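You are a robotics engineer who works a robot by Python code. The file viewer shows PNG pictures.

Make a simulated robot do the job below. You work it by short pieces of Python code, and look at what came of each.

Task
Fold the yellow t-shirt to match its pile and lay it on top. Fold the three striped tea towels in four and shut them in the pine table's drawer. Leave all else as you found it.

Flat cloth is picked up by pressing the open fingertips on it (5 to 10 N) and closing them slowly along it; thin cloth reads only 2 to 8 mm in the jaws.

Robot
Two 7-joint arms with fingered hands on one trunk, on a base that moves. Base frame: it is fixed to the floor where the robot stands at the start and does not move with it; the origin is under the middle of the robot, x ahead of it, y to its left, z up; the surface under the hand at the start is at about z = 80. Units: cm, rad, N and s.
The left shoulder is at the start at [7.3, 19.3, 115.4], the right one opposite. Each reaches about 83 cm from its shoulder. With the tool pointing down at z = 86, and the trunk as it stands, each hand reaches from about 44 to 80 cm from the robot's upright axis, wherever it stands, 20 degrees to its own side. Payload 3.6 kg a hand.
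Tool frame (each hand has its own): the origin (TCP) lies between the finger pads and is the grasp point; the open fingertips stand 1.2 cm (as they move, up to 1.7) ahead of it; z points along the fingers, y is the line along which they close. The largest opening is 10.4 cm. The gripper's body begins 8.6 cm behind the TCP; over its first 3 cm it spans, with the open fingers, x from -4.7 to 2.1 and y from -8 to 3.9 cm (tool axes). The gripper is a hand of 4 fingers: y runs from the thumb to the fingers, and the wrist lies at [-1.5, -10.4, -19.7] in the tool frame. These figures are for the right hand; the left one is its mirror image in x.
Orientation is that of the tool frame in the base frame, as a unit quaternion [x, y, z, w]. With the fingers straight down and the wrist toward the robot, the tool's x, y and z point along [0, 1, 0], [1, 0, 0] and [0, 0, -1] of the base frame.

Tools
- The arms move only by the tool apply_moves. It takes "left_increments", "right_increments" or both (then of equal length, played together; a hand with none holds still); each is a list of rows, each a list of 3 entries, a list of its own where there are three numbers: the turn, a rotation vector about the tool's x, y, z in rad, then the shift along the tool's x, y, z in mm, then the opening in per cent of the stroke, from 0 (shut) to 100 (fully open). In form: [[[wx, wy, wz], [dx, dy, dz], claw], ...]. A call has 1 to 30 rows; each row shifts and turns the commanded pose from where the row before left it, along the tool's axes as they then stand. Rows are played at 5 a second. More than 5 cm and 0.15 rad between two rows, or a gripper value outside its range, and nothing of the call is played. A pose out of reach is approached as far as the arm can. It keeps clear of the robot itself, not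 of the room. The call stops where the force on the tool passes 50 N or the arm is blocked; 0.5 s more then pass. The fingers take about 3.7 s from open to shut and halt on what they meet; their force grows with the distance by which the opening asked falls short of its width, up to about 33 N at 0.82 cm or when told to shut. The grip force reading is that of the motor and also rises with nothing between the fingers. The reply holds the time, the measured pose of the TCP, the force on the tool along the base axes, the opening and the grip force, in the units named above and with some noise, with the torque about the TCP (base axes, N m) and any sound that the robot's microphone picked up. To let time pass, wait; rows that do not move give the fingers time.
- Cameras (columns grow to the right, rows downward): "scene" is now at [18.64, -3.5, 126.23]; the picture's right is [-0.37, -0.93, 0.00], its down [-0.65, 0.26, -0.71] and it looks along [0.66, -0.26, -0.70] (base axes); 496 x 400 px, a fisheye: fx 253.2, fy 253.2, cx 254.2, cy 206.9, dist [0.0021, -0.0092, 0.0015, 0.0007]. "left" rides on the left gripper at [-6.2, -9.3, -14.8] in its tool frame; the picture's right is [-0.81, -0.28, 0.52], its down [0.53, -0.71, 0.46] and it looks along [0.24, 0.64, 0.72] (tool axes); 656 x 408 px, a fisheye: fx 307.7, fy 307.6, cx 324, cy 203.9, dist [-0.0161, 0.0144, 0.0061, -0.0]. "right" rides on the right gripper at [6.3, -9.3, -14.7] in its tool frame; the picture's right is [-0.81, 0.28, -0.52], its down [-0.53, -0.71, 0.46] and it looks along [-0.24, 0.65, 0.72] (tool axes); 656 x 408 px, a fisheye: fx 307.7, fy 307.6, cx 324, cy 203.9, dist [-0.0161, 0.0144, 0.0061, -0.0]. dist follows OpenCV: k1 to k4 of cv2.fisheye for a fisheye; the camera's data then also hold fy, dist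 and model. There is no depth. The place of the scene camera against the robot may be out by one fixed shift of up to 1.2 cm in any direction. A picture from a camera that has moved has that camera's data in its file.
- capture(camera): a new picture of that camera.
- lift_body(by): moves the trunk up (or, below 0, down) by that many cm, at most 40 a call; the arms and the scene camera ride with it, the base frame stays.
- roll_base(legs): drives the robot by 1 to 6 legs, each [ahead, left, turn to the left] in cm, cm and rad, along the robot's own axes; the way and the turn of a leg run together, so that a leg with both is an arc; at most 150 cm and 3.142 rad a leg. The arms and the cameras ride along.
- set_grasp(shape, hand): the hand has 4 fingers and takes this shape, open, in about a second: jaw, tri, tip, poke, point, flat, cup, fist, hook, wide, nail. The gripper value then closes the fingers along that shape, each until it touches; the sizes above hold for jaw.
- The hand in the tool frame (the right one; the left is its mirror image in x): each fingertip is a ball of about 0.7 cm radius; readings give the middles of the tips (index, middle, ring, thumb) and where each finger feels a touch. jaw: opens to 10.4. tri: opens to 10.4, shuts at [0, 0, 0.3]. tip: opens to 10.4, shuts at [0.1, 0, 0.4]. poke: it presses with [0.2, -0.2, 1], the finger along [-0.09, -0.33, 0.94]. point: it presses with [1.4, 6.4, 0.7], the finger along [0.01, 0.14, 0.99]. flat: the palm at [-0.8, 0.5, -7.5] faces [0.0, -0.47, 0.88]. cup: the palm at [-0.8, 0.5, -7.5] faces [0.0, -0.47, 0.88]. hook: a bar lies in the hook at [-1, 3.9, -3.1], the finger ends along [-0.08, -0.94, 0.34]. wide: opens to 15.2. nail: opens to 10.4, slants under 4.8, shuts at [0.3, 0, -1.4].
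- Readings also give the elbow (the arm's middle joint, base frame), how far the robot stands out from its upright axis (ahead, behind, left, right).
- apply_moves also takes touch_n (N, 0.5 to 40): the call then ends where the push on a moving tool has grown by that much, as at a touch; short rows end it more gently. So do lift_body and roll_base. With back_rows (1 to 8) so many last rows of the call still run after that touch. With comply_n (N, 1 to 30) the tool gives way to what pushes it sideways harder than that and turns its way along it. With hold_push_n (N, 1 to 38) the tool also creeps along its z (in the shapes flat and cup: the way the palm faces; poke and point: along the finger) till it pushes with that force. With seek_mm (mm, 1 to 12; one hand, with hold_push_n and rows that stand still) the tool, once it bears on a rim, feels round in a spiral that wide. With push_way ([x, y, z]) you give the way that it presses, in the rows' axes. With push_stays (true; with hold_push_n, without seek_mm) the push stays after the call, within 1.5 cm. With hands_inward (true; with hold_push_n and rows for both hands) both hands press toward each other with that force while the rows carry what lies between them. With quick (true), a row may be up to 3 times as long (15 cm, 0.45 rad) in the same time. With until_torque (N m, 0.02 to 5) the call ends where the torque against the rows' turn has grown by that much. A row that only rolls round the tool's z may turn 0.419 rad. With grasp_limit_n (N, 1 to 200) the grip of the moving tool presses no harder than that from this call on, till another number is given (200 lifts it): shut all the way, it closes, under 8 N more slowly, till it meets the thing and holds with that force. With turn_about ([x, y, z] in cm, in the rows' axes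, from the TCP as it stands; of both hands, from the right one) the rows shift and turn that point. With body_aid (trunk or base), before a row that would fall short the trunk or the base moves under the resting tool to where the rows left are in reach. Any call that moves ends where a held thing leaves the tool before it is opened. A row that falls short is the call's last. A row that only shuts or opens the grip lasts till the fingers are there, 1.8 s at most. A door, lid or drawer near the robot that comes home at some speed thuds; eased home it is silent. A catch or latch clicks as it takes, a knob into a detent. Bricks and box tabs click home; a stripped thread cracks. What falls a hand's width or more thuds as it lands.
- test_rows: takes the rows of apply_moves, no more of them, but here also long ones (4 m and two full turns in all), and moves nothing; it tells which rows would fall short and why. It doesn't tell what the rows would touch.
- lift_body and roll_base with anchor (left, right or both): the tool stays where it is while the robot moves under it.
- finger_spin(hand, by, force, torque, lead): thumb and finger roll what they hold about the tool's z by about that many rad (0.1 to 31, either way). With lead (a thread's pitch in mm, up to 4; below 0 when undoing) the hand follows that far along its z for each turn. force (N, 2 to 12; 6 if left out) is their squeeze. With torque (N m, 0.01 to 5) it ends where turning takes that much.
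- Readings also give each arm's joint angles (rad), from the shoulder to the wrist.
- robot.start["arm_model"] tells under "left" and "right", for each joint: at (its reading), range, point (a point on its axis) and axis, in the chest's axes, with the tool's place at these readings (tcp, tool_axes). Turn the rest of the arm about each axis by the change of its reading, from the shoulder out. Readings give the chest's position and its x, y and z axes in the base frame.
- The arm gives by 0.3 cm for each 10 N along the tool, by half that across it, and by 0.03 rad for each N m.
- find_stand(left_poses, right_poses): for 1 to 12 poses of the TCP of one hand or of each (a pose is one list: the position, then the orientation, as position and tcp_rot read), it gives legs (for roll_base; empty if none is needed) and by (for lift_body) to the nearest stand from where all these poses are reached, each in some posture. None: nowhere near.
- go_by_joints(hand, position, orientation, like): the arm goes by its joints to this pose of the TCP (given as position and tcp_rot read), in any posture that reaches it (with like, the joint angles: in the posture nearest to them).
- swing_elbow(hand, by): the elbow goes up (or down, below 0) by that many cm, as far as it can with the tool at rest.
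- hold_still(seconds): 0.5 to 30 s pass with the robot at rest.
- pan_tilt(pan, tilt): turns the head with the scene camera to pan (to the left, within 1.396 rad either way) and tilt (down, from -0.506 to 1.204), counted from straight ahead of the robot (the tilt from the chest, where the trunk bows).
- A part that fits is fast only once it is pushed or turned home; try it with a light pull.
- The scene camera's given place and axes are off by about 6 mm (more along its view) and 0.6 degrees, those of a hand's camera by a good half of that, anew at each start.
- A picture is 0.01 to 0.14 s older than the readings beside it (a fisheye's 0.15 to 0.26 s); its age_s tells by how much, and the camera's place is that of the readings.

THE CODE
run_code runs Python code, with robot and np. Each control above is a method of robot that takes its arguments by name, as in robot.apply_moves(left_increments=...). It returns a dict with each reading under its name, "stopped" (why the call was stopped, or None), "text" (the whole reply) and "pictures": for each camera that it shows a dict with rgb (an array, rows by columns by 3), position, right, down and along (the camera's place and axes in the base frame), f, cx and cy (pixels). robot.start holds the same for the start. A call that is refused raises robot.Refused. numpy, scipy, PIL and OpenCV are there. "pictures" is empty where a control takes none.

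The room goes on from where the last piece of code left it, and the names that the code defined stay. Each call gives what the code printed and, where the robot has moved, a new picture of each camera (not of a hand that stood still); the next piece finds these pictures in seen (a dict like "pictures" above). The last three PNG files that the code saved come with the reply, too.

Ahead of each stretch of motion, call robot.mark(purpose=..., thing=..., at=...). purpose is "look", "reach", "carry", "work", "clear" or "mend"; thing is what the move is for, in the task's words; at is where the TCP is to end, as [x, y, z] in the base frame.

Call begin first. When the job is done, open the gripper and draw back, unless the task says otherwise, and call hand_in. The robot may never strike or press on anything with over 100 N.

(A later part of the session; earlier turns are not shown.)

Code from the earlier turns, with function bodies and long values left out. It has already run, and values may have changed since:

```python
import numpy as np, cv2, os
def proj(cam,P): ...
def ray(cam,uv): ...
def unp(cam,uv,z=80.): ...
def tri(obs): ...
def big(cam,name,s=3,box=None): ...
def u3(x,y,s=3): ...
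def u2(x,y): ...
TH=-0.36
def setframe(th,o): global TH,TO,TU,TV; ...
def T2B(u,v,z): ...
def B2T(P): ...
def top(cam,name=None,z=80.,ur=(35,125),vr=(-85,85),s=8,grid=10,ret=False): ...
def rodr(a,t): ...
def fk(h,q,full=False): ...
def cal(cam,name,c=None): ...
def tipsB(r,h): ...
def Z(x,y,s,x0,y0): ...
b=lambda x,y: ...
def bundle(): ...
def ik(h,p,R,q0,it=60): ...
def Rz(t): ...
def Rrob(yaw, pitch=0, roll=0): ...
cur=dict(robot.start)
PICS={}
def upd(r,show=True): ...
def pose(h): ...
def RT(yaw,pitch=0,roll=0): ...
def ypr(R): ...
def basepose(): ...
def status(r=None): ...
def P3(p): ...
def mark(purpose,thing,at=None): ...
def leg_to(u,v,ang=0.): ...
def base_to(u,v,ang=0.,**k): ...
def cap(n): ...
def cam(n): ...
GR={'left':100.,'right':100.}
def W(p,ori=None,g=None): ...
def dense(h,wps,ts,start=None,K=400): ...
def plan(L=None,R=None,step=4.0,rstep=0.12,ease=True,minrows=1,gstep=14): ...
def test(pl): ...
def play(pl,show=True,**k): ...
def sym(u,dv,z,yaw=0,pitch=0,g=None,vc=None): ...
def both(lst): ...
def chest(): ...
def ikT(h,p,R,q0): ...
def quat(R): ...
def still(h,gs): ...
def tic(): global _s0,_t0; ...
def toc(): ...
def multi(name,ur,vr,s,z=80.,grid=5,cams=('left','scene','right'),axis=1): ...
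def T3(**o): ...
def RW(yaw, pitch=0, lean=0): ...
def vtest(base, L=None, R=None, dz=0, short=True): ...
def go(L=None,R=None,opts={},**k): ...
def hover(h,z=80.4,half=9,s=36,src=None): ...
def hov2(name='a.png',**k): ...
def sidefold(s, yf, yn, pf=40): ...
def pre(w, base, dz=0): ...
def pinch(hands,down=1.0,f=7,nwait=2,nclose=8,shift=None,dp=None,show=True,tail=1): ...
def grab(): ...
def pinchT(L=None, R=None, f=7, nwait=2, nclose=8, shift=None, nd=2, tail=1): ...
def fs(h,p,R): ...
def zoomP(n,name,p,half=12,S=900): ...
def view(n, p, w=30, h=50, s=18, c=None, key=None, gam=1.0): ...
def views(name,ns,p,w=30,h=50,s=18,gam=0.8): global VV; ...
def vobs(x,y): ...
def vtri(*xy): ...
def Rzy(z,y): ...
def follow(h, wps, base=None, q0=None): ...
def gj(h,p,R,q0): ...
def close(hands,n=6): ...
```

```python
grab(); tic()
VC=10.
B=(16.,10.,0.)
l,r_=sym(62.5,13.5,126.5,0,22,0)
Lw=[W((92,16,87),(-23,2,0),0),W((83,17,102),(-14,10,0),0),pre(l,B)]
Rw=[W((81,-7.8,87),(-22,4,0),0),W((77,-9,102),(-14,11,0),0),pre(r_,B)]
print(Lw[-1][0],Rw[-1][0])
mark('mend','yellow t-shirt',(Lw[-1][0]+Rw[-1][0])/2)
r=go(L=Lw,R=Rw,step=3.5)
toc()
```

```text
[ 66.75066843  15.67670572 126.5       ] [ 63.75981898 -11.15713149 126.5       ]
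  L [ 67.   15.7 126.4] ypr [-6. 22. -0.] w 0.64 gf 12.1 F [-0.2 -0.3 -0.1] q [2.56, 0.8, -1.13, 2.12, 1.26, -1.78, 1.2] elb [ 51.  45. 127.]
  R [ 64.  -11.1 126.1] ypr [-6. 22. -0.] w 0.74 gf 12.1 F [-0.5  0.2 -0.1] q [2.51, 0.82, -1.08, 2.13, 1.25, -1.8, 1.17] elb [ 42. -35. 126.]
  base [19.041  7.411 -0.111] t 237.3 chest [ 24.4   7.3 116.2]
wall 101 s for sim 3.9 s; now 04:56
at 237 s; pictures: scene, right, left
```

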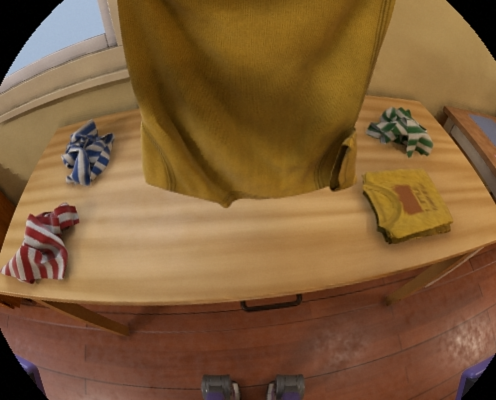

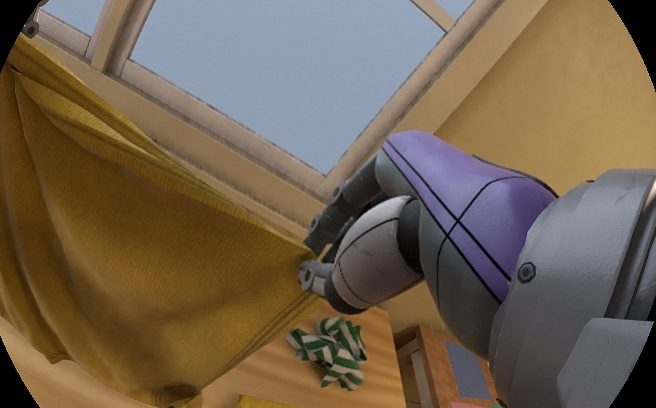

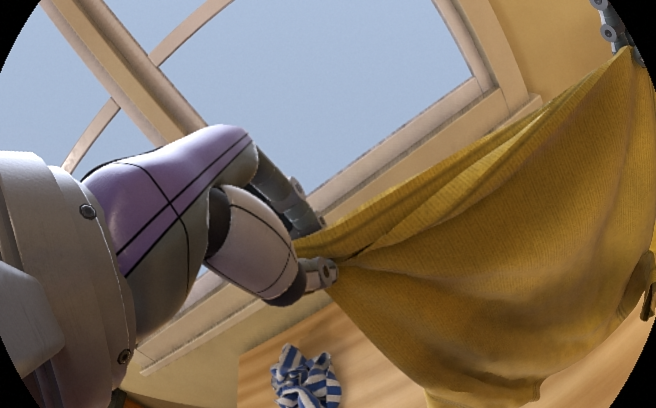

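```python
grab(); tic()
big(PICS['scene'],'a.png',3,(100,0,420,260))
views('b.png',['left','scene','right'],(66,2,103),w=56,h=56,s=11)
toc()
```

```text
wall 1 s for sim 0.0 s; now 04:56
at 237 s; pictures: a.png, b.png
```

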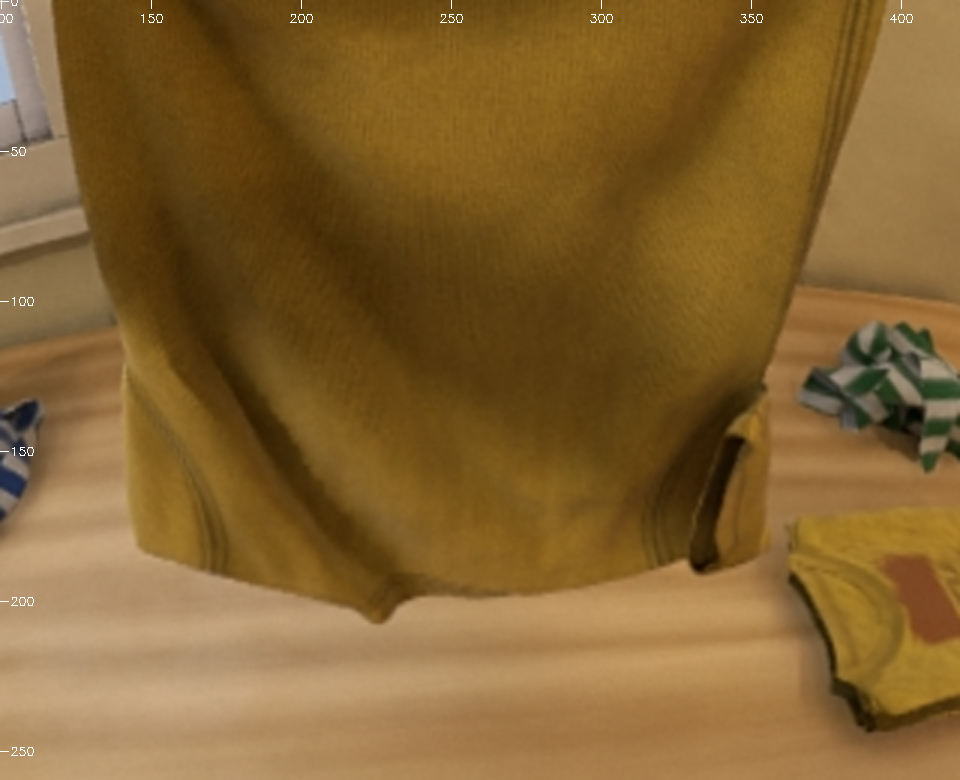

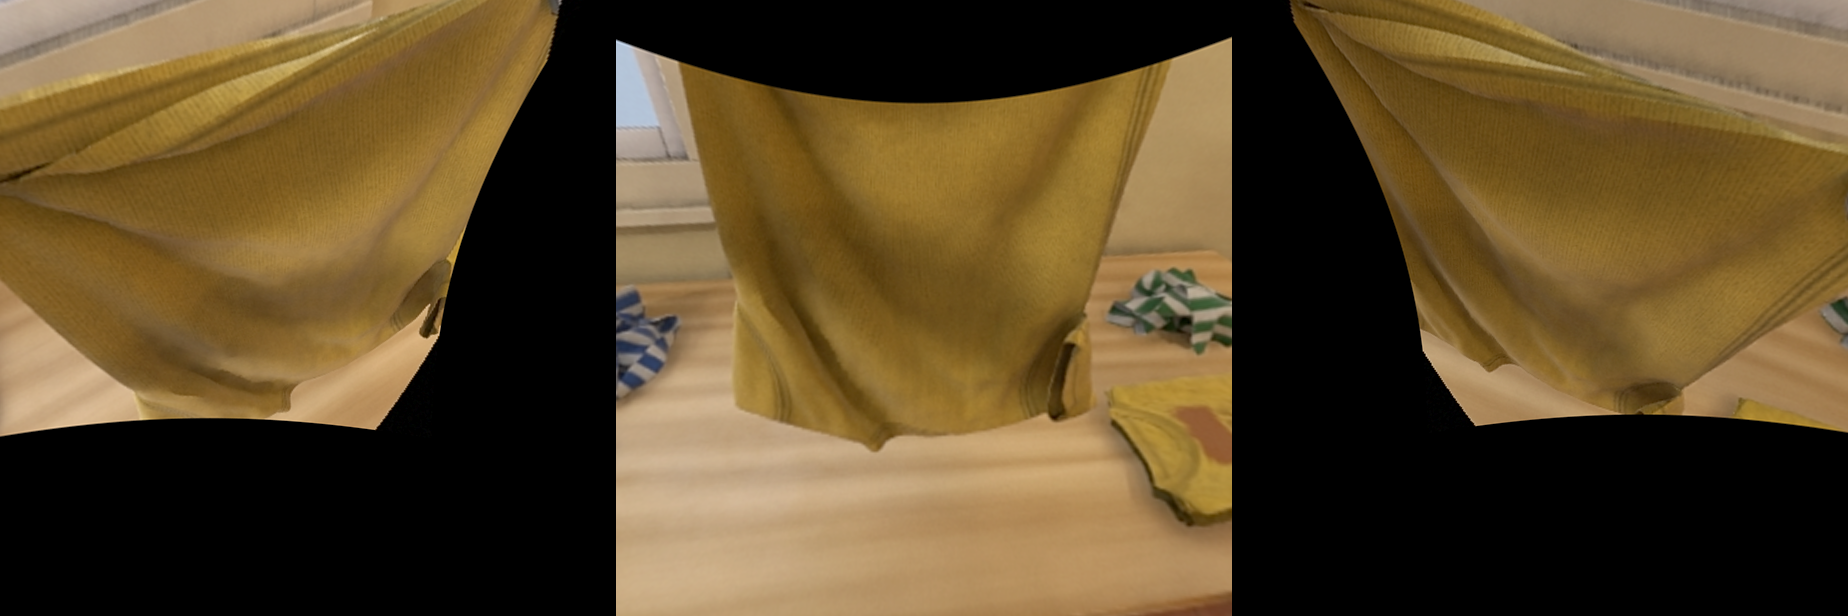

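```python
print(T3(scene=(226,207),left=(538,398),right=(57,362)))
print(T3(scene=(226,207),right=(57,362)))
print(T3(scene=(345,146),left=(648,270)))
```

```text
[62.9  7.1 87. ] [[2.3, 0.1], [-1.9, -1.6], [-2.6, 1.0]]
[62.85646474  7.14663747 86.96910606]
[63.6  7.4 85.9] [[1.4, 0.5], [-1.2, -1.4]]
[63.56472755  7.35642923 85.8757517 ]
[ 62.1 -11.  100.7] [[1.5, -0.5], [-1.3, 1.6]]
[ 62.13911514 -10.98047047 100.67194184]
at 237 s; pictures: none, as the robot has not moved
```

```python
tic()
VC=8.
mark('carry','yellow t-shirt',(85,8,100.5))
w=both([sym(65,14.2,123.5,0,22,0,vc=7),sym(64.5,14.4,118.5,0,22,0),sym(68.5,14.4,114.5,0,22,0),sym(78,14.4,107,0,22,0),sym(85,14.4,100.5,0,22,0)])
r=go(**w,step=2.6)
toc()
```

```text
NOT PLAYED: right hand would fall short: row 2, 3 (row 2: the arm would meet the robot's body; short by 0.6 cm and 0.017 rad; another posture of the arm reaches the last pose; with body_aid the robot looks for a place from which the rows are in reach)
Traceback (most recent call last):
  File "code115", line 5, in <module>
    r=go(**w,step=2.6)
  File "code32", line 5, in go
    print('NOT PLAYED:',' || '.join(x[:300] for x in r['text'].split('\n') if 'fingertips' not in x)); raise RuntimeError('short')
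                                                                                                       ^^^^^^^^^^^^^^^^^^^^^^^^^^^
RuntimeError: short
at 238 s; pictures: scene
```

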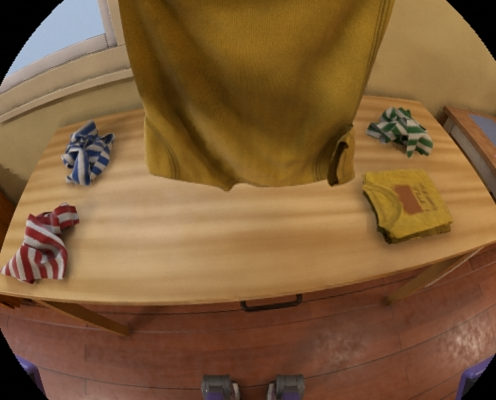

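```python
tic()
mark('carry','yellow t-shirt',(87,8,98.5))
base_to(17.5,8,0)
status()
w=both([sym(64,14.2,122,0,22,0),sym(64.3,14.4,118.3,0,22,0),sym(68.5,14.4,114.3,0,22,0),sym(78,14.4,106.5,0,22,0),sym(87,14.4,98,0,22,0)])
r=go(**w,step=2.6)
toc()
```

```text
L [ 64.3  21.5 126.4] ypr [ 0. 22. -0.] w 0.64 gf 11.8 F [-0.  -0.4 -0.2] q [2.56, 0.8, -1.13, 2.12, 1.26, -1.78, 1.2] elb [ 45.  48. 127.]
  R [ 64.3  -5.4 126.1] ypr [ 0. 22. -0.] w 0.74 gf 11.8 F [-0.4 -0.4 -0.3] q [2.51, 0.82, -1.08, 2.13, 1.25, -1.8, 1.17] elb [ 45. -32. 126.]
  base [1.7262e+01 8.8730e+00 1.0000e-03] t 239.6 chest [ 22.8   8.5 116.2]
  L [ 64.3  21.5 126.4] ypr [ 0. 22. -0.] w 0.64 gf 11.8 F [-0.  -0.4 -0.2] q [2.56, 0.8, -1.13, 2.12, 1.26, -1.78, 1.2] elb [ 45.  48. 127.]
  R [ 64.3  -5.4 126.1] ypr [ 0. 22. -0.] w 0.74 gf 11.8 F [-0.4 -0.4 -0.3] q [2.51, 0.82, -1.08, 2.13, 1.25, -1.8, 1.17] elb [ 45. -32. 126.]
  base [1.7262e+01 8.8730e+00 1.0000e-03] t 239.6 chest [ 22.8   8.5 116.2]
  L [87.  22.5 98. ] ypr [ 0. 22.  0.] w 0.64 gf 12.6 F [ 0.1 -2.   0.1] q [1.95, 0.69, -1.47, 1.62, 0.55, -1.04, 1.19] elb [ 50.  45. 112.]
  R [86.9 -6.3 98. ] ypr [ 0. 22. -0.] w 0.73 gf 12.4 F [-0.5  1.9 -0.2] q [1.91, 0.7, -1.41, 1.62, 0.55, -1.05, 1.13] elb [ 50. -29. 111.]
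  base [1.7249e+01 8.8790e+00 1.0000e-03] t 243.7 chest [ 22.8   8.5 116.3]
wall 169 s for sim 6.4 s; now 05:00
at 244 s; pictures: scene, right, left
```

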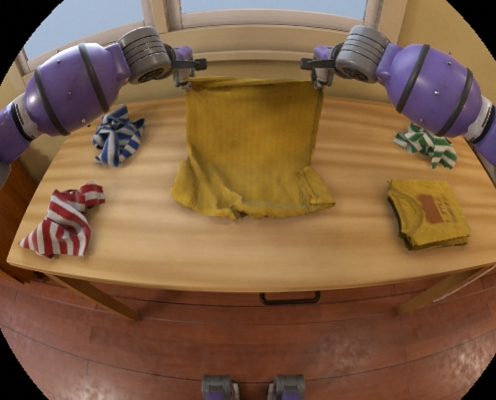

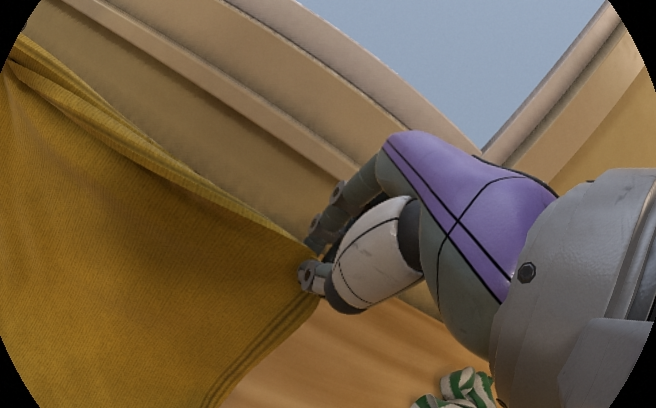

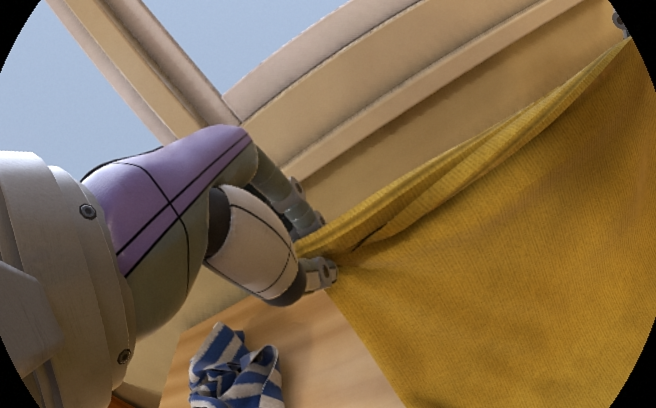

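```python
grab(); tic()
top(cam('scene'),'a.png',80.5,(48,100),(-26,42),16,5)
big(PICS['scene'],'b.png',5,(160,130,350,235))
toc()
```

```text
wall 1 s for sim 0.0 s; now 05:01
at 244 s; pictures: a.png, b.png
```

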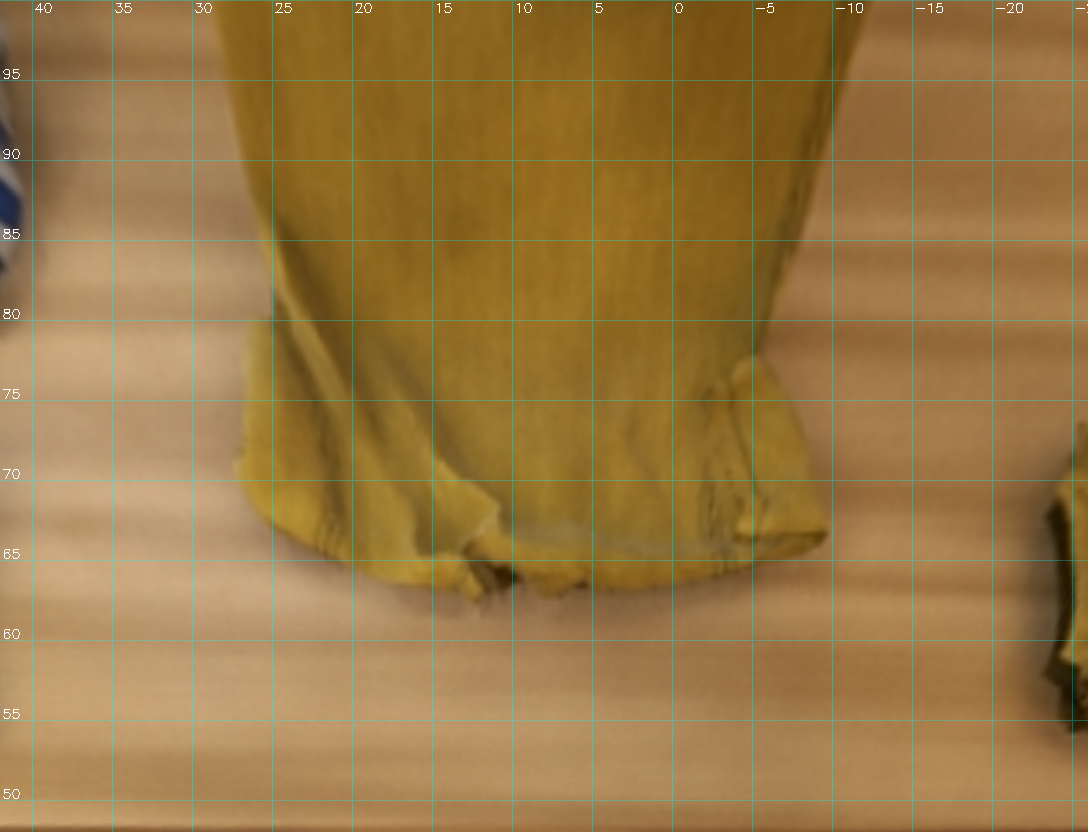

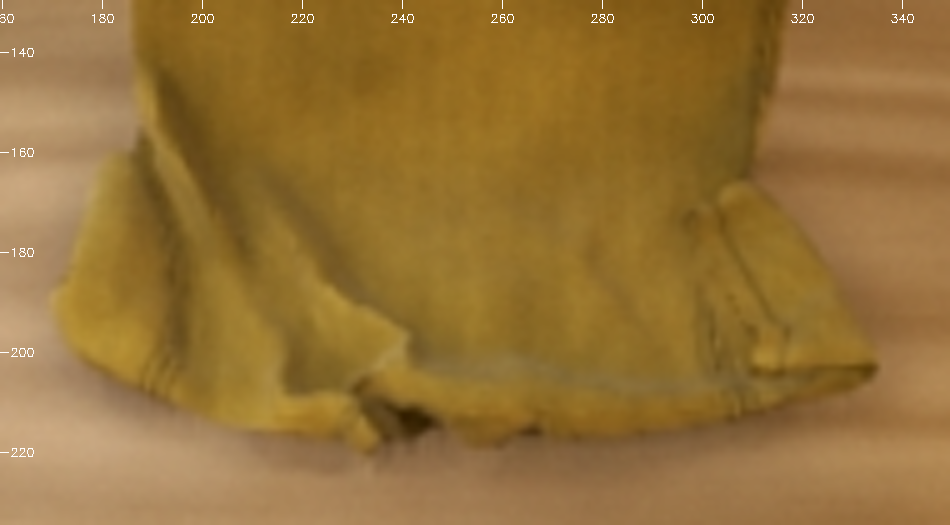

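```python
tic()
mark('carry','yellow t-shirt',(103,8,86))
base_to(27,8,0,anchor='both')
w=both([sym(93,14.4,95.5,0,22,0),sym(99,14.4,90.5,0,23,0),sym(103,14.4,86,0,24,0)])
r=go(**w,step=2.2)
toc()
```

```text
L [86.7 22.5 98.1] ypr [ 0. 22. -0.] w 0.64 gf 11.9 F [ 0.3 -1.8 -0.1] q [1.92, 0.89, -1.47, 2.07, 0.48, -1.24, 1.33] elb [ 56.  49. 112.]
  R [86.7 -6.3 98. ] ypr [ 0. 22. -0.] w 0.73 gf 12.0 F [-0.2  1.3 -0.2] q [1.88, 0.86, -1.42, 2.06, 0.47, -1.28, 1.31] elb [ 56. -33. 111.]
  base [2.664e+01 7.455e+00 1.000e-03] t 246.9 chest [ 32.3   7.6 116.2]
  L [103.   22.4  86. ] ypr [-0. 24. -0.] w 0.64 gf 11.8 F [-0.4 -1.6  0.2] q [1.76, 0.49, -1.52, 1.14, 0.34, -0.69, 1.25] elb [ 62.  39. 106.]
  R [103.   -6.4  86. ] ypr [ 0. 24. -0.] w 0.73 gf 12.3 F [-0.6  1.6 -0.2] q [1.74, 0.47, -1.48, 1.13, 0.33, -0.7, 1.23] elb [ 62. -23. 106.]
  base [2.6649e+01 7.4580e+00 1.0000e-03] t 249.8 chest [ 32.3   7.6 116.2]
wall 204 s for sim 6.1 s; now 05:05
at 250 s; pictures: scene, right, left
```

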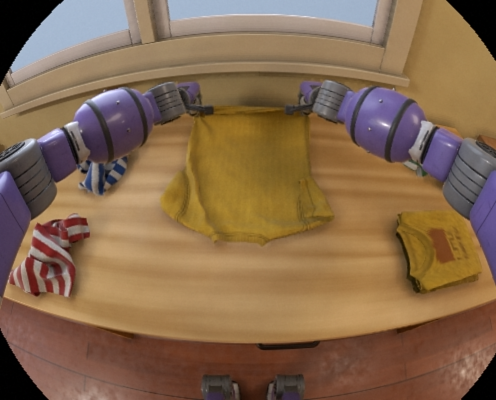

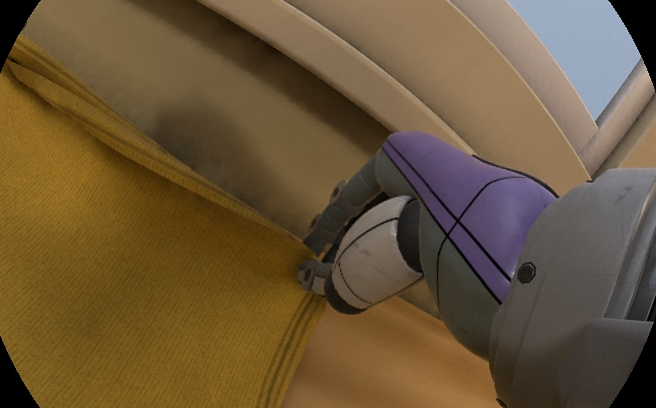

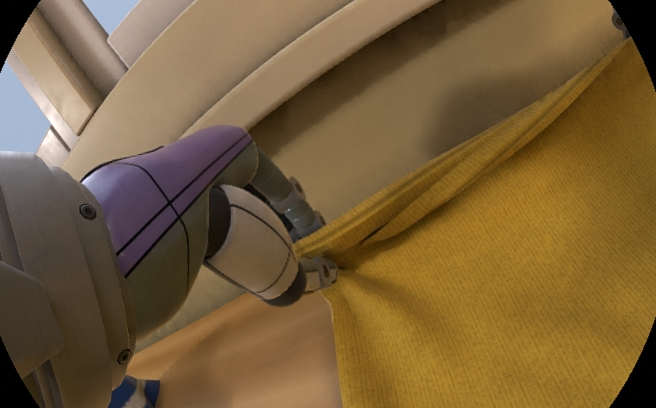

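```python
grab(); tic()
status()
top(cam('scene'),'a.png',80.5,(55,115),(-26,42),15,5)
big(PICS['scene'],'b.png',5,(150,95,350,255))
toc()
```

```text
L [103.   22.4  86. ] ypr [-0. 24. -0.] w 0.64 gf 11.8 F [-0.4 -1.6  0.2] q [1.76, 0.49, -1.52, 1.14, 0.34, -0.69, 1.25] elb [ 62.  39. 106.]
  R [103.   -6.4  86. ] ypr [ 0. 24. -0.] w 0.73 gf 12.3 F [-0.6  1.6 -0.2] q [1.74, 0.47, -1.48, 1.13, 0.33, -0.7, 1.23] elb [ 62. -23. 106.]
  base [2.6649e+01 7.4580e+00 1.0000e-03] t 249.8 chest [ 32.3   7.6 116.2]
wall 1 s for sim 0.0 s; now 05:08
at 250 s; pictures: a.png, b.png
```

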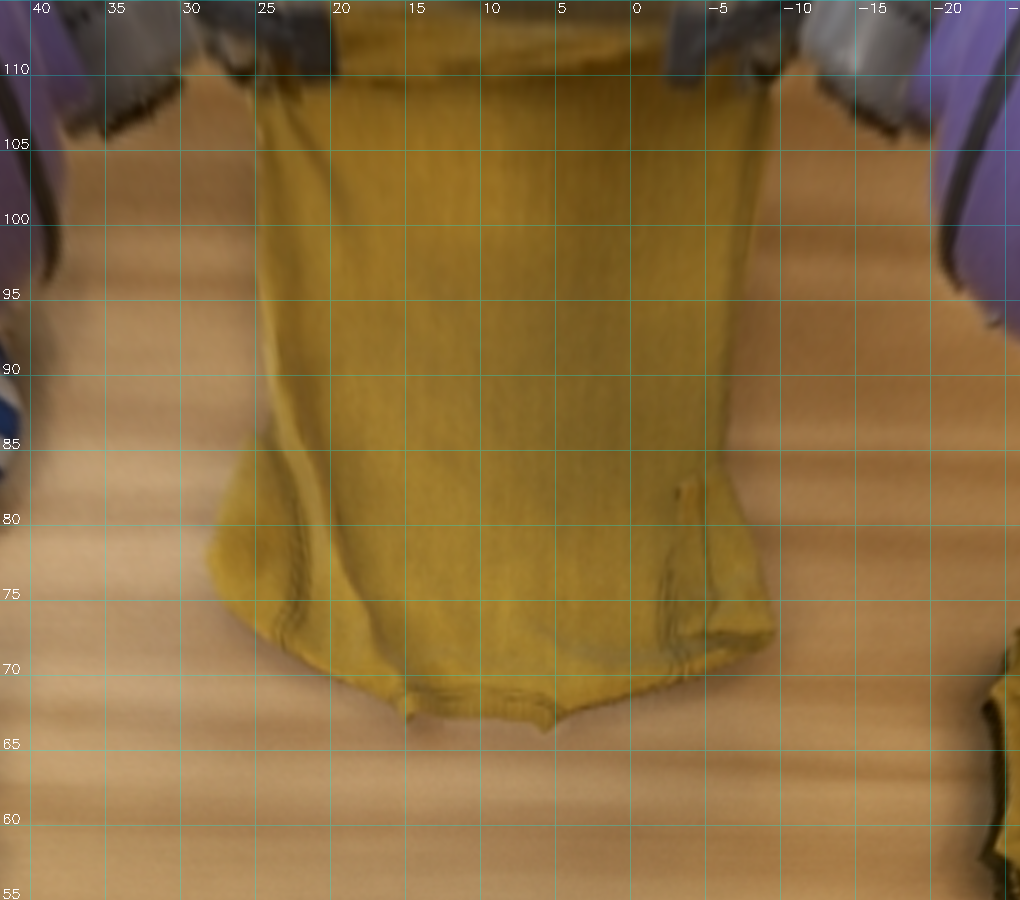

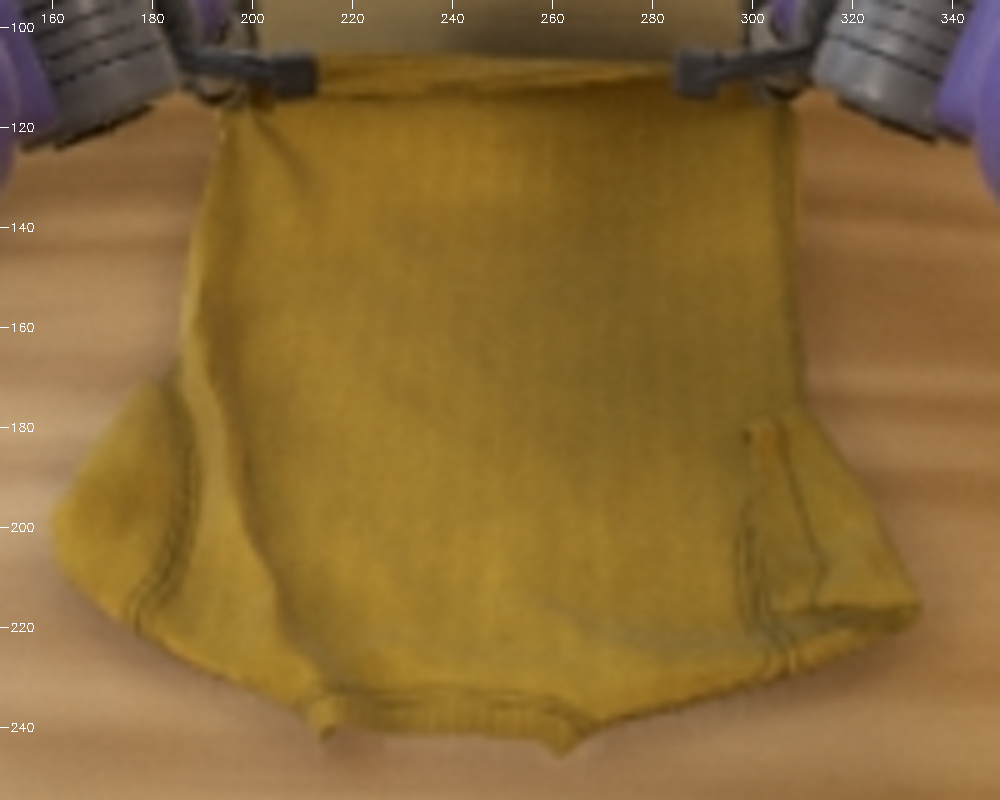

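```python
tic()
mark('carry','yellow t-shirt',(105.7,8,82.3))
r=go(**both([sym(105.7,14.4,82.3,0,25,0)]),step=2.0)
mark('clear','yellow t-shirt',(97,8,92))
r=go(**both([sym(105.5,14.4,82.4,0,25,38)]),gstep=10)
r=go(**both([sym(103.3,14.6,85.3,0,25,45),sym(97,15,92,0,20,45)]),step=2.5)
toc()
```

```text
L [105.6  22.4  82.3] ypr [-0. 25. -0.] w 0.64 gf 11.9 F [-0.1 -1.6  0.1] q [1.71, 0.35, -1.5, 0.83, 0.29, -0.51, 1.25] elb [ 62.  35. 104.]
  R [105.7  -6.3  82.3] ypr [-0. 25.  0.] w 0.73 gf 11.8 F [-0.6  1.5  0.5] q [1.7, 0.32, -1.46, 0.82, 0.28, -0.52, 1.23] elb [ 62. -19. 104.]
  base [2.6649e+01 7.4580e+00 1.0000e-03] t 251.4 chest [ 32.3   7.6 116.2]
  L [105.5  22.4  82.4] ypr [-0. 25. -0.] w 4.0 gf 0.0 F [0.2 0.1 0.9] q [1.71, 0.36, -1.5, 0.85, 0.29, -0.52, 1.25] elb [ 62.  35. 104.]
  R [105.6  -6.5  82.4] ypr [-0. 25.  0.] w 3.95 gf 0.0 F [ 0.3 -0.4  1.7] q [1.7, 0.33, -1.46, 0.84, 0.28, -0.53, 1.23] elb [ 62. -19. 104.]
  base [2.6649e+01 7.4580e+00 1.0000e-03] t 253.3 chest [ 32.3   7.6 116.2]
  L [97.  22.9 92. ] ypr [ 0. 20.  1.] w 4.65 gf 0.0 F [0.1 0.1 0. ] q [1.84, 0.68, -1.48, 1.54, 0.47, -0.97, 1.21] elb [ 60.  44. 109.]
  R [96.9 -7.  91.9] ypr [ 0. 20. -0.] w 4.44 gf 0.1 F [-0.2 -0.5  0.2] q [1.81, 0.66, -1.44, 1.54, 0.47, -0.97, 1.18] elb [ 60. -29. 109.]
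  base [2.6649e+01 7.4580e+00 1.0000e-03] t 255.4 chest [ 32.3   7.6 116.3]
wall 133 s for sim 5.6 s; now 05:10
at 255 s; pictures: scene, right, left
```

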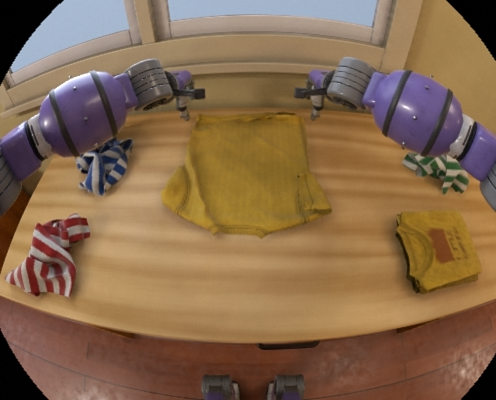

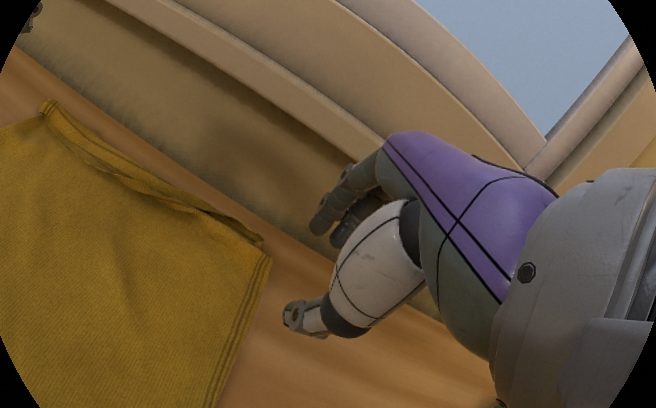

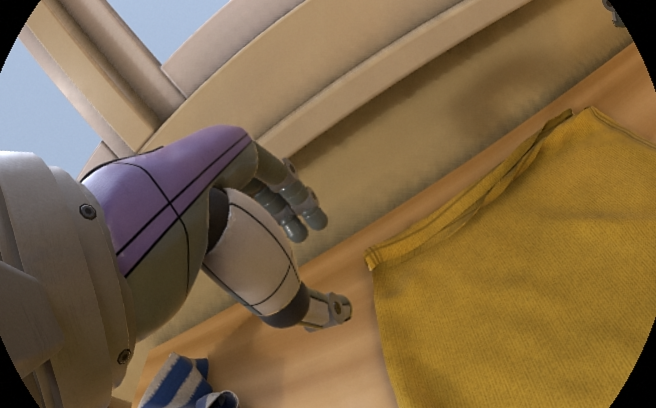

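```python
grab(); tic()
multi('a.png',(62,116),(-16,34),13,80.5)
views('b.png',['left','right'],(104,8,81),w=40,h=22,s=22)
toc()
```

```text
wall 1 s for sim 0.0 s; now 05:11
at 255 s; pictures: a.png, b.png
```

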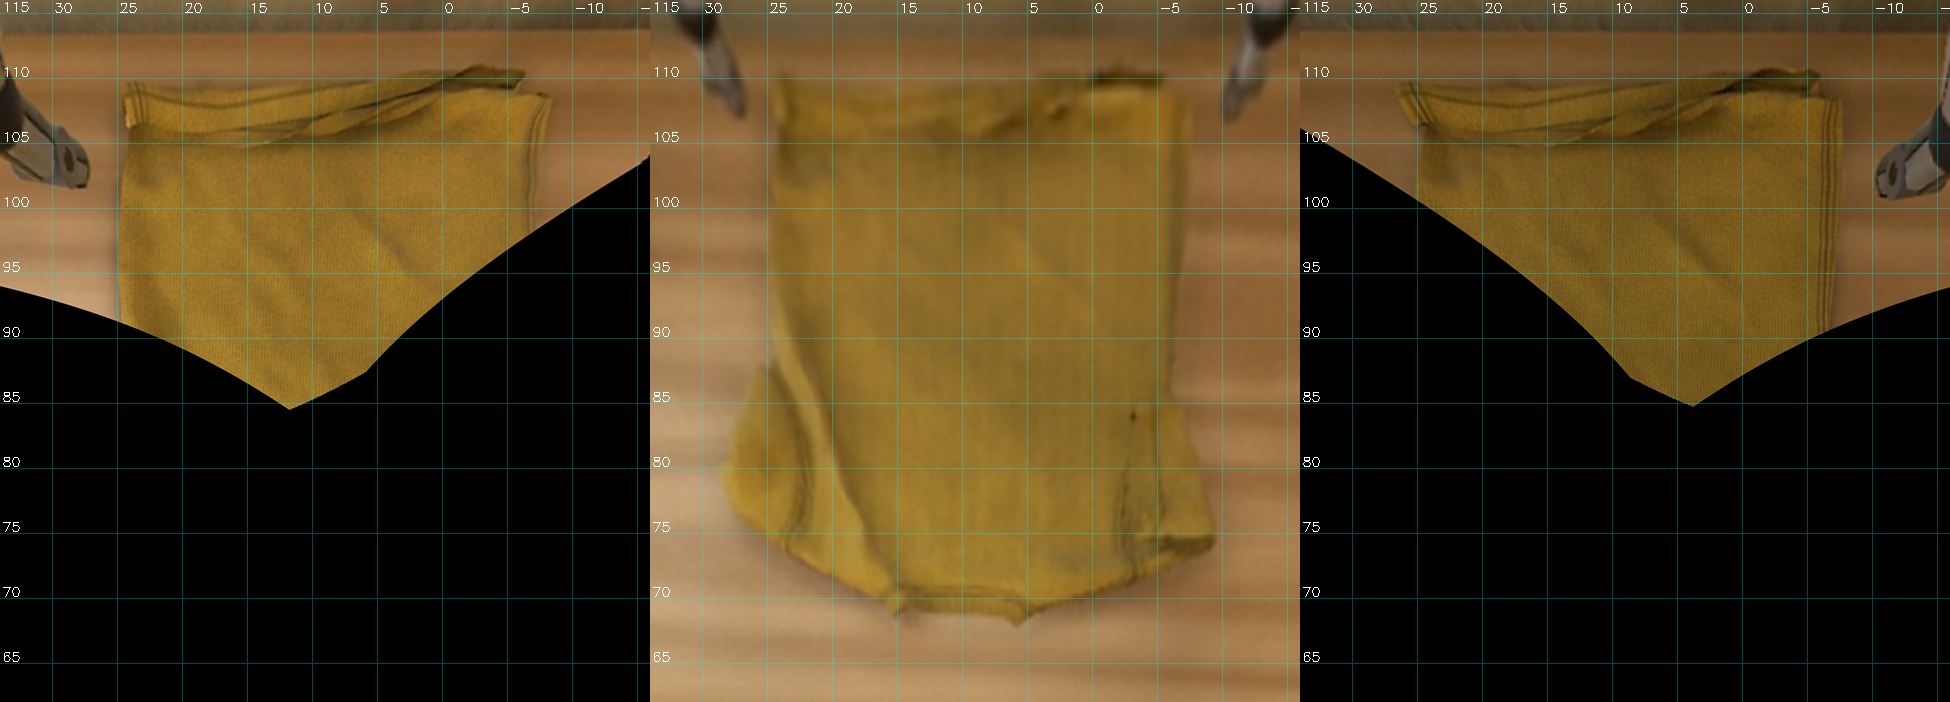

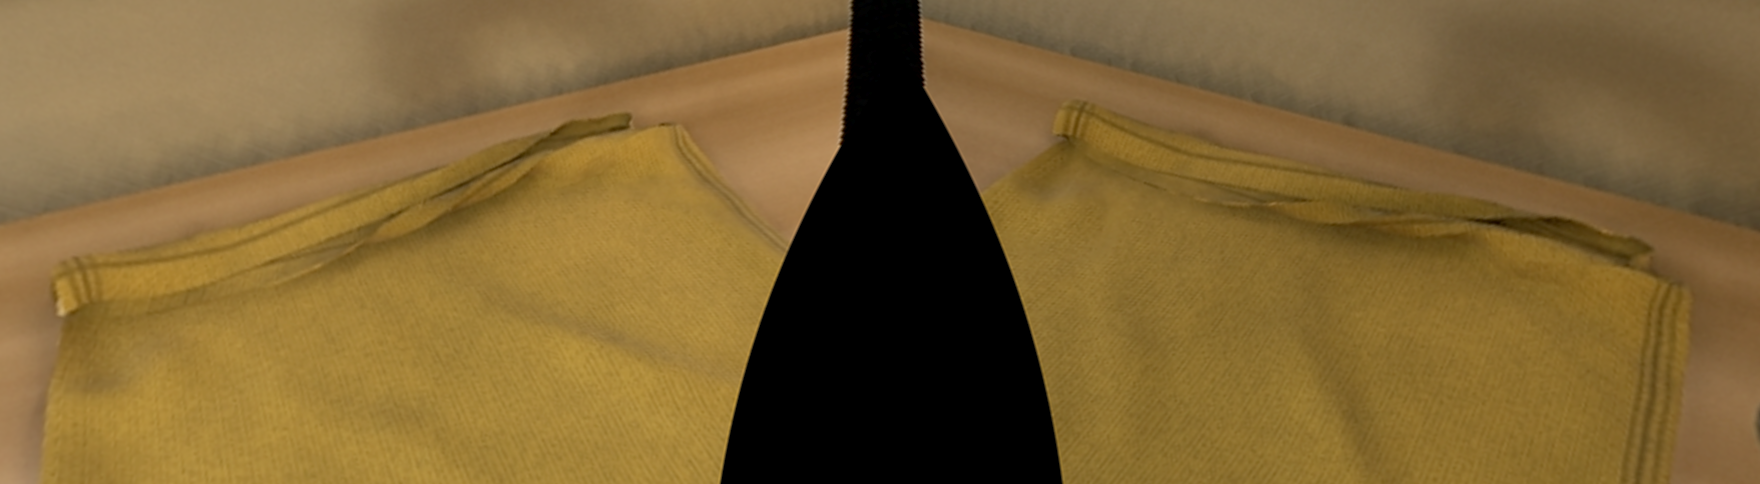

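```python
tic()
mark('reach','yellow t-shirt',(76.5,11,82.5))
r=go(L=[W((84,22.7,89),(0,9,0),45),W((77.7,22.5,82.8),(0,3,0),45)],R=[W((83,-3,89),(0,9,0),45),W((75.7,-0.5,82.8),(0,3,0),45)],step=3.8)
mark('work','yellow t-shirt',(69,9.5,81.2))
pl=plan(L=[W((77.7,22.5,81.7),None,45)],R=[W((75.7,-0.5,81.7),None,45)],minrows=2,ease=False)
pl={k:v+[[[0,0,0],[0,0,0],45]]*2 for k,v in pl.items()}
def shiftrows(h,d,n,g,ease=True):
    Rc=pose(h)[1]; dv=Rc.T@(Rz(TH)@np.array(d,float))*10
    w=np.ones(n)
    if ease and n>=3: w[0]=w[-1]=.5
    w/=w.sum()
    return [[[0,0,0],(dv*x).round(2).tolist(),g] for x in w]
pl['left_increments']+=shiftrows('left',(-8,-0.2,0),7,45)
pl['right_increments']+=shiftrows('right',(-6.5,-2.9,0),7,45)
r=play(pl,hold_push_n=5)
toc()
```

```text
L [77.7 22.5 82.8] ypr [-0.  3. -0.] w 4.65 gf 0.1 F [-0.   0.1  0.3] q [1.7, 0.92, -1.57, 2.1, 0.52, -1.23, 1.39] elb [ 54.  50. 107.]
  R [75.7 -0.5 82.9] ypr [-0.  3.  0.] w 4.44 gf 0.0 F [-0.6 -0.7  0.4] q [1.66, 0.72, -1.56, 2.13, 0.46, -1.43, 1.5] elb [ 57. -30. 105.]
  base [2.6649e+01 7.4580e+00 1.0000e-03] t 257.5 chest [ 32.4   7.6 116.2]
  L [69.9 22.3 81.4] ypr [-0.  3. -0.] w 4.77 gf 0.0 F [ 1.8 -0.3  6.9] q [1.56, 1.0, -1.59, 2.35, 0.35, -1.36, 1.51] elb [ 51.  51. 106.]
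  R [69.4 -3.3 81.5] ypr [-0.  3.  1.] w 4.69 gf 0.0 F [1.6 1.  8.4] q [1.55, 0.86, -1.59, 2.34, 0.33, -1.48, 1.56] elb [ 54. -33. 104.]
  base [2.6649e+01 7.4580e+00 1.0000e-03] t 260.2 chest [ 32.3   7.6 116.2]
wall 113 s for sim 4.8 s; now 05:13
at 260 s; pictures: scene, right, left
```

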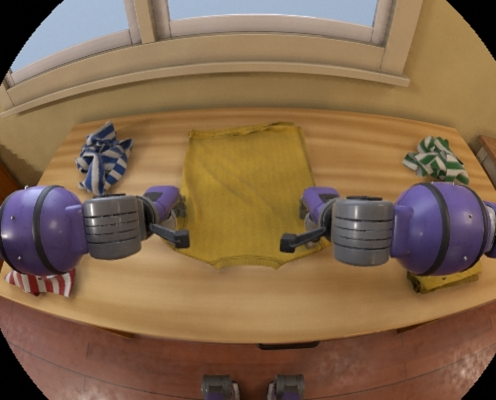

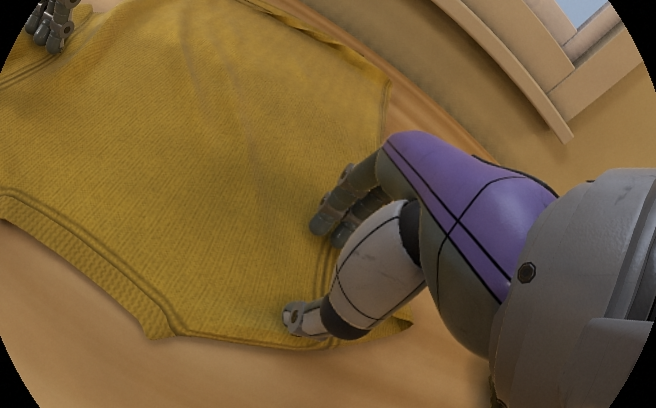

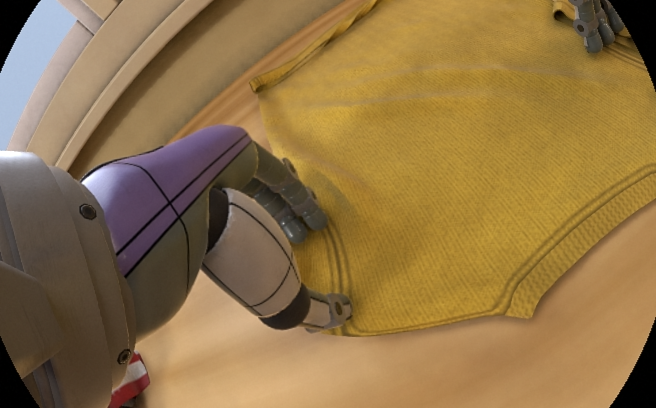

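```python
grab(); tic()
multi('a.png',(55,112),(-17,33),13,80.5)
toc()
```

```text
wall 1 s for sim 0.0 s; now 05:13
at 260 s; pictures: a.png
```

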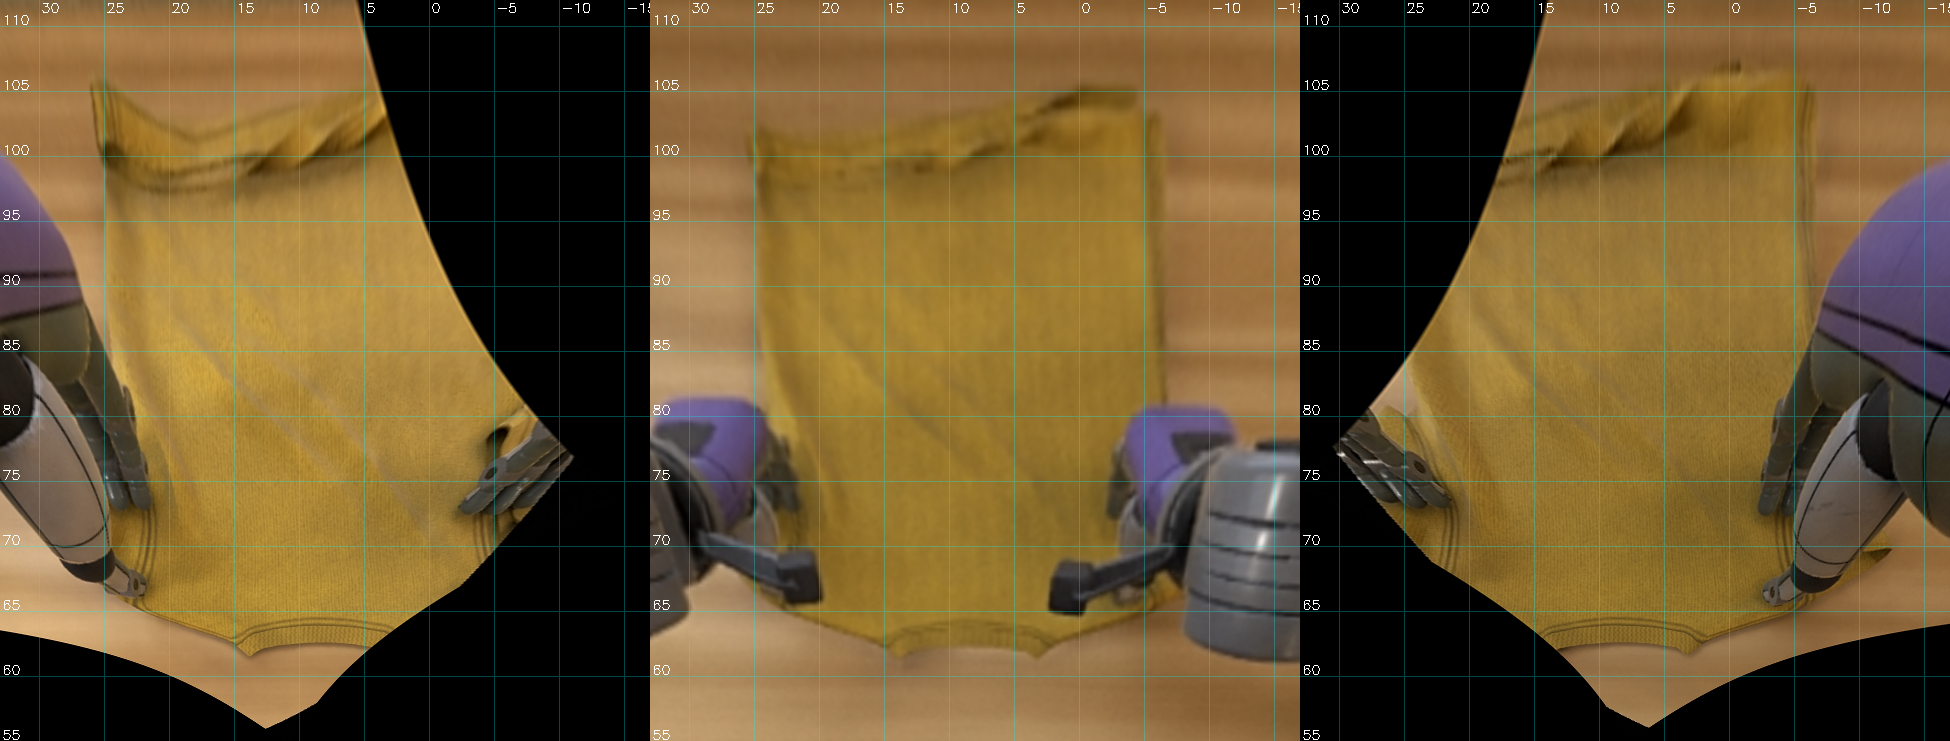

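```python
tic()
B=(31,8.8,0.35)
mark('reach','yellow t-shirt',(73,26,90))
go(L=[W((70,21.5,86),RT(-10,3),45),pre(W((73,26,90),RT(-72,3),46),B)],R=[W((70.5,-3.8,86),RT(8,3),52),pre(W((92,15,90),RW(84,8),100),B)],step=4.2,rstep=0.14,gstep=7)
base_to(*B)
toc()
```

```text
L [71.9  9.3 89.7] ypr [-92.   3.  -0.] w 4.77 gf 0.1 F [-0.3  0.1  0.2] q [1.92, 0.73, -1.57, 1.85, 1.81, -0.9, -0.62] elb [ 59.  45. 111.]
  R [86.  -7.6 89.7] ypr [64.  1. -8.] w 10.09 gf 0.0 F [-0.6 -0.7  0.1] q [1.92, 0.85, -1.53, 1.56, 1.65, -0.84, -0.52] elb [ 57. -33. 112.]
  base [2.6649e+01 7.4580e+00 1.0000e-03] t 263.7 chest [ 32.3   7.6 116.3]
  L [72.6 26.5 89.7] ypr [-71.   3.  -0.] w 4.77 gf 0.1 F [0.1 0.  0.2] q [1.92, 0.73, -1.57, 1.86, 1.8, -0.9, -0.61] elb [ 48.  56. 111.]
  R [91.8 15.7 89.8] ypr [85.  0. -8.] w 9.98 gf 0.0 F [-0.3 -0.6  0.2] q [1.93, 0.85, -1.53, 1.56, 1.65, -0.85, -0.52] elb [ 73. -19. 112.]
  base [31.093  9.02   0.364] t 265.3 chest [ 36.3  10.9 116.3]
wall 52 s for sim 5.1 s; now 05:15
at 265 s; pictures: scene, right, left
```

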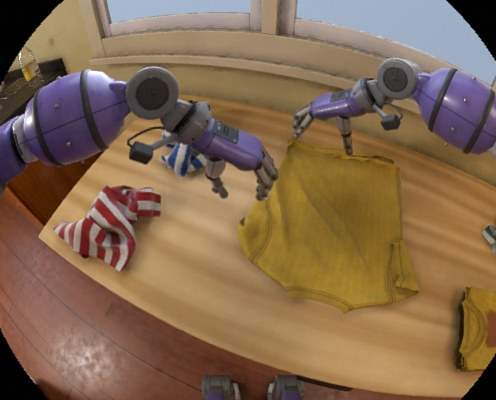

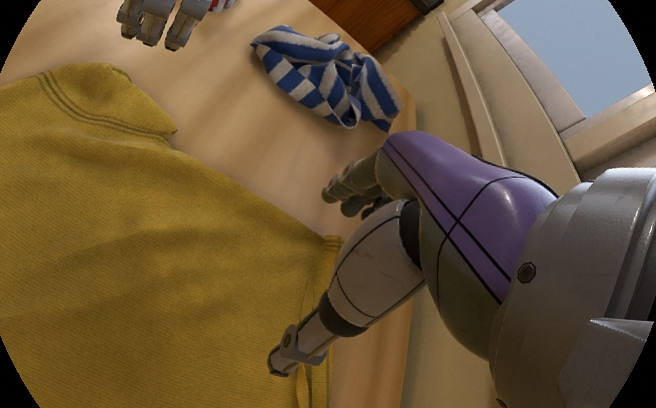

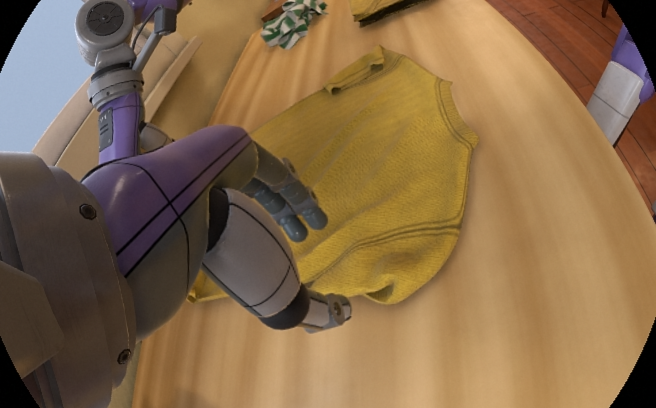

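```python
grab(); tic()
multi('a.png',(55,112),(-16,34),13,80.5)
top(cam('right'),'b.png',80.8,(60,106),(8,34),22,5)
toc()
```

```text
wall 1 s for sim 0.0 s; now 05:16
at 265 s; pictures: a.png, b.png
```

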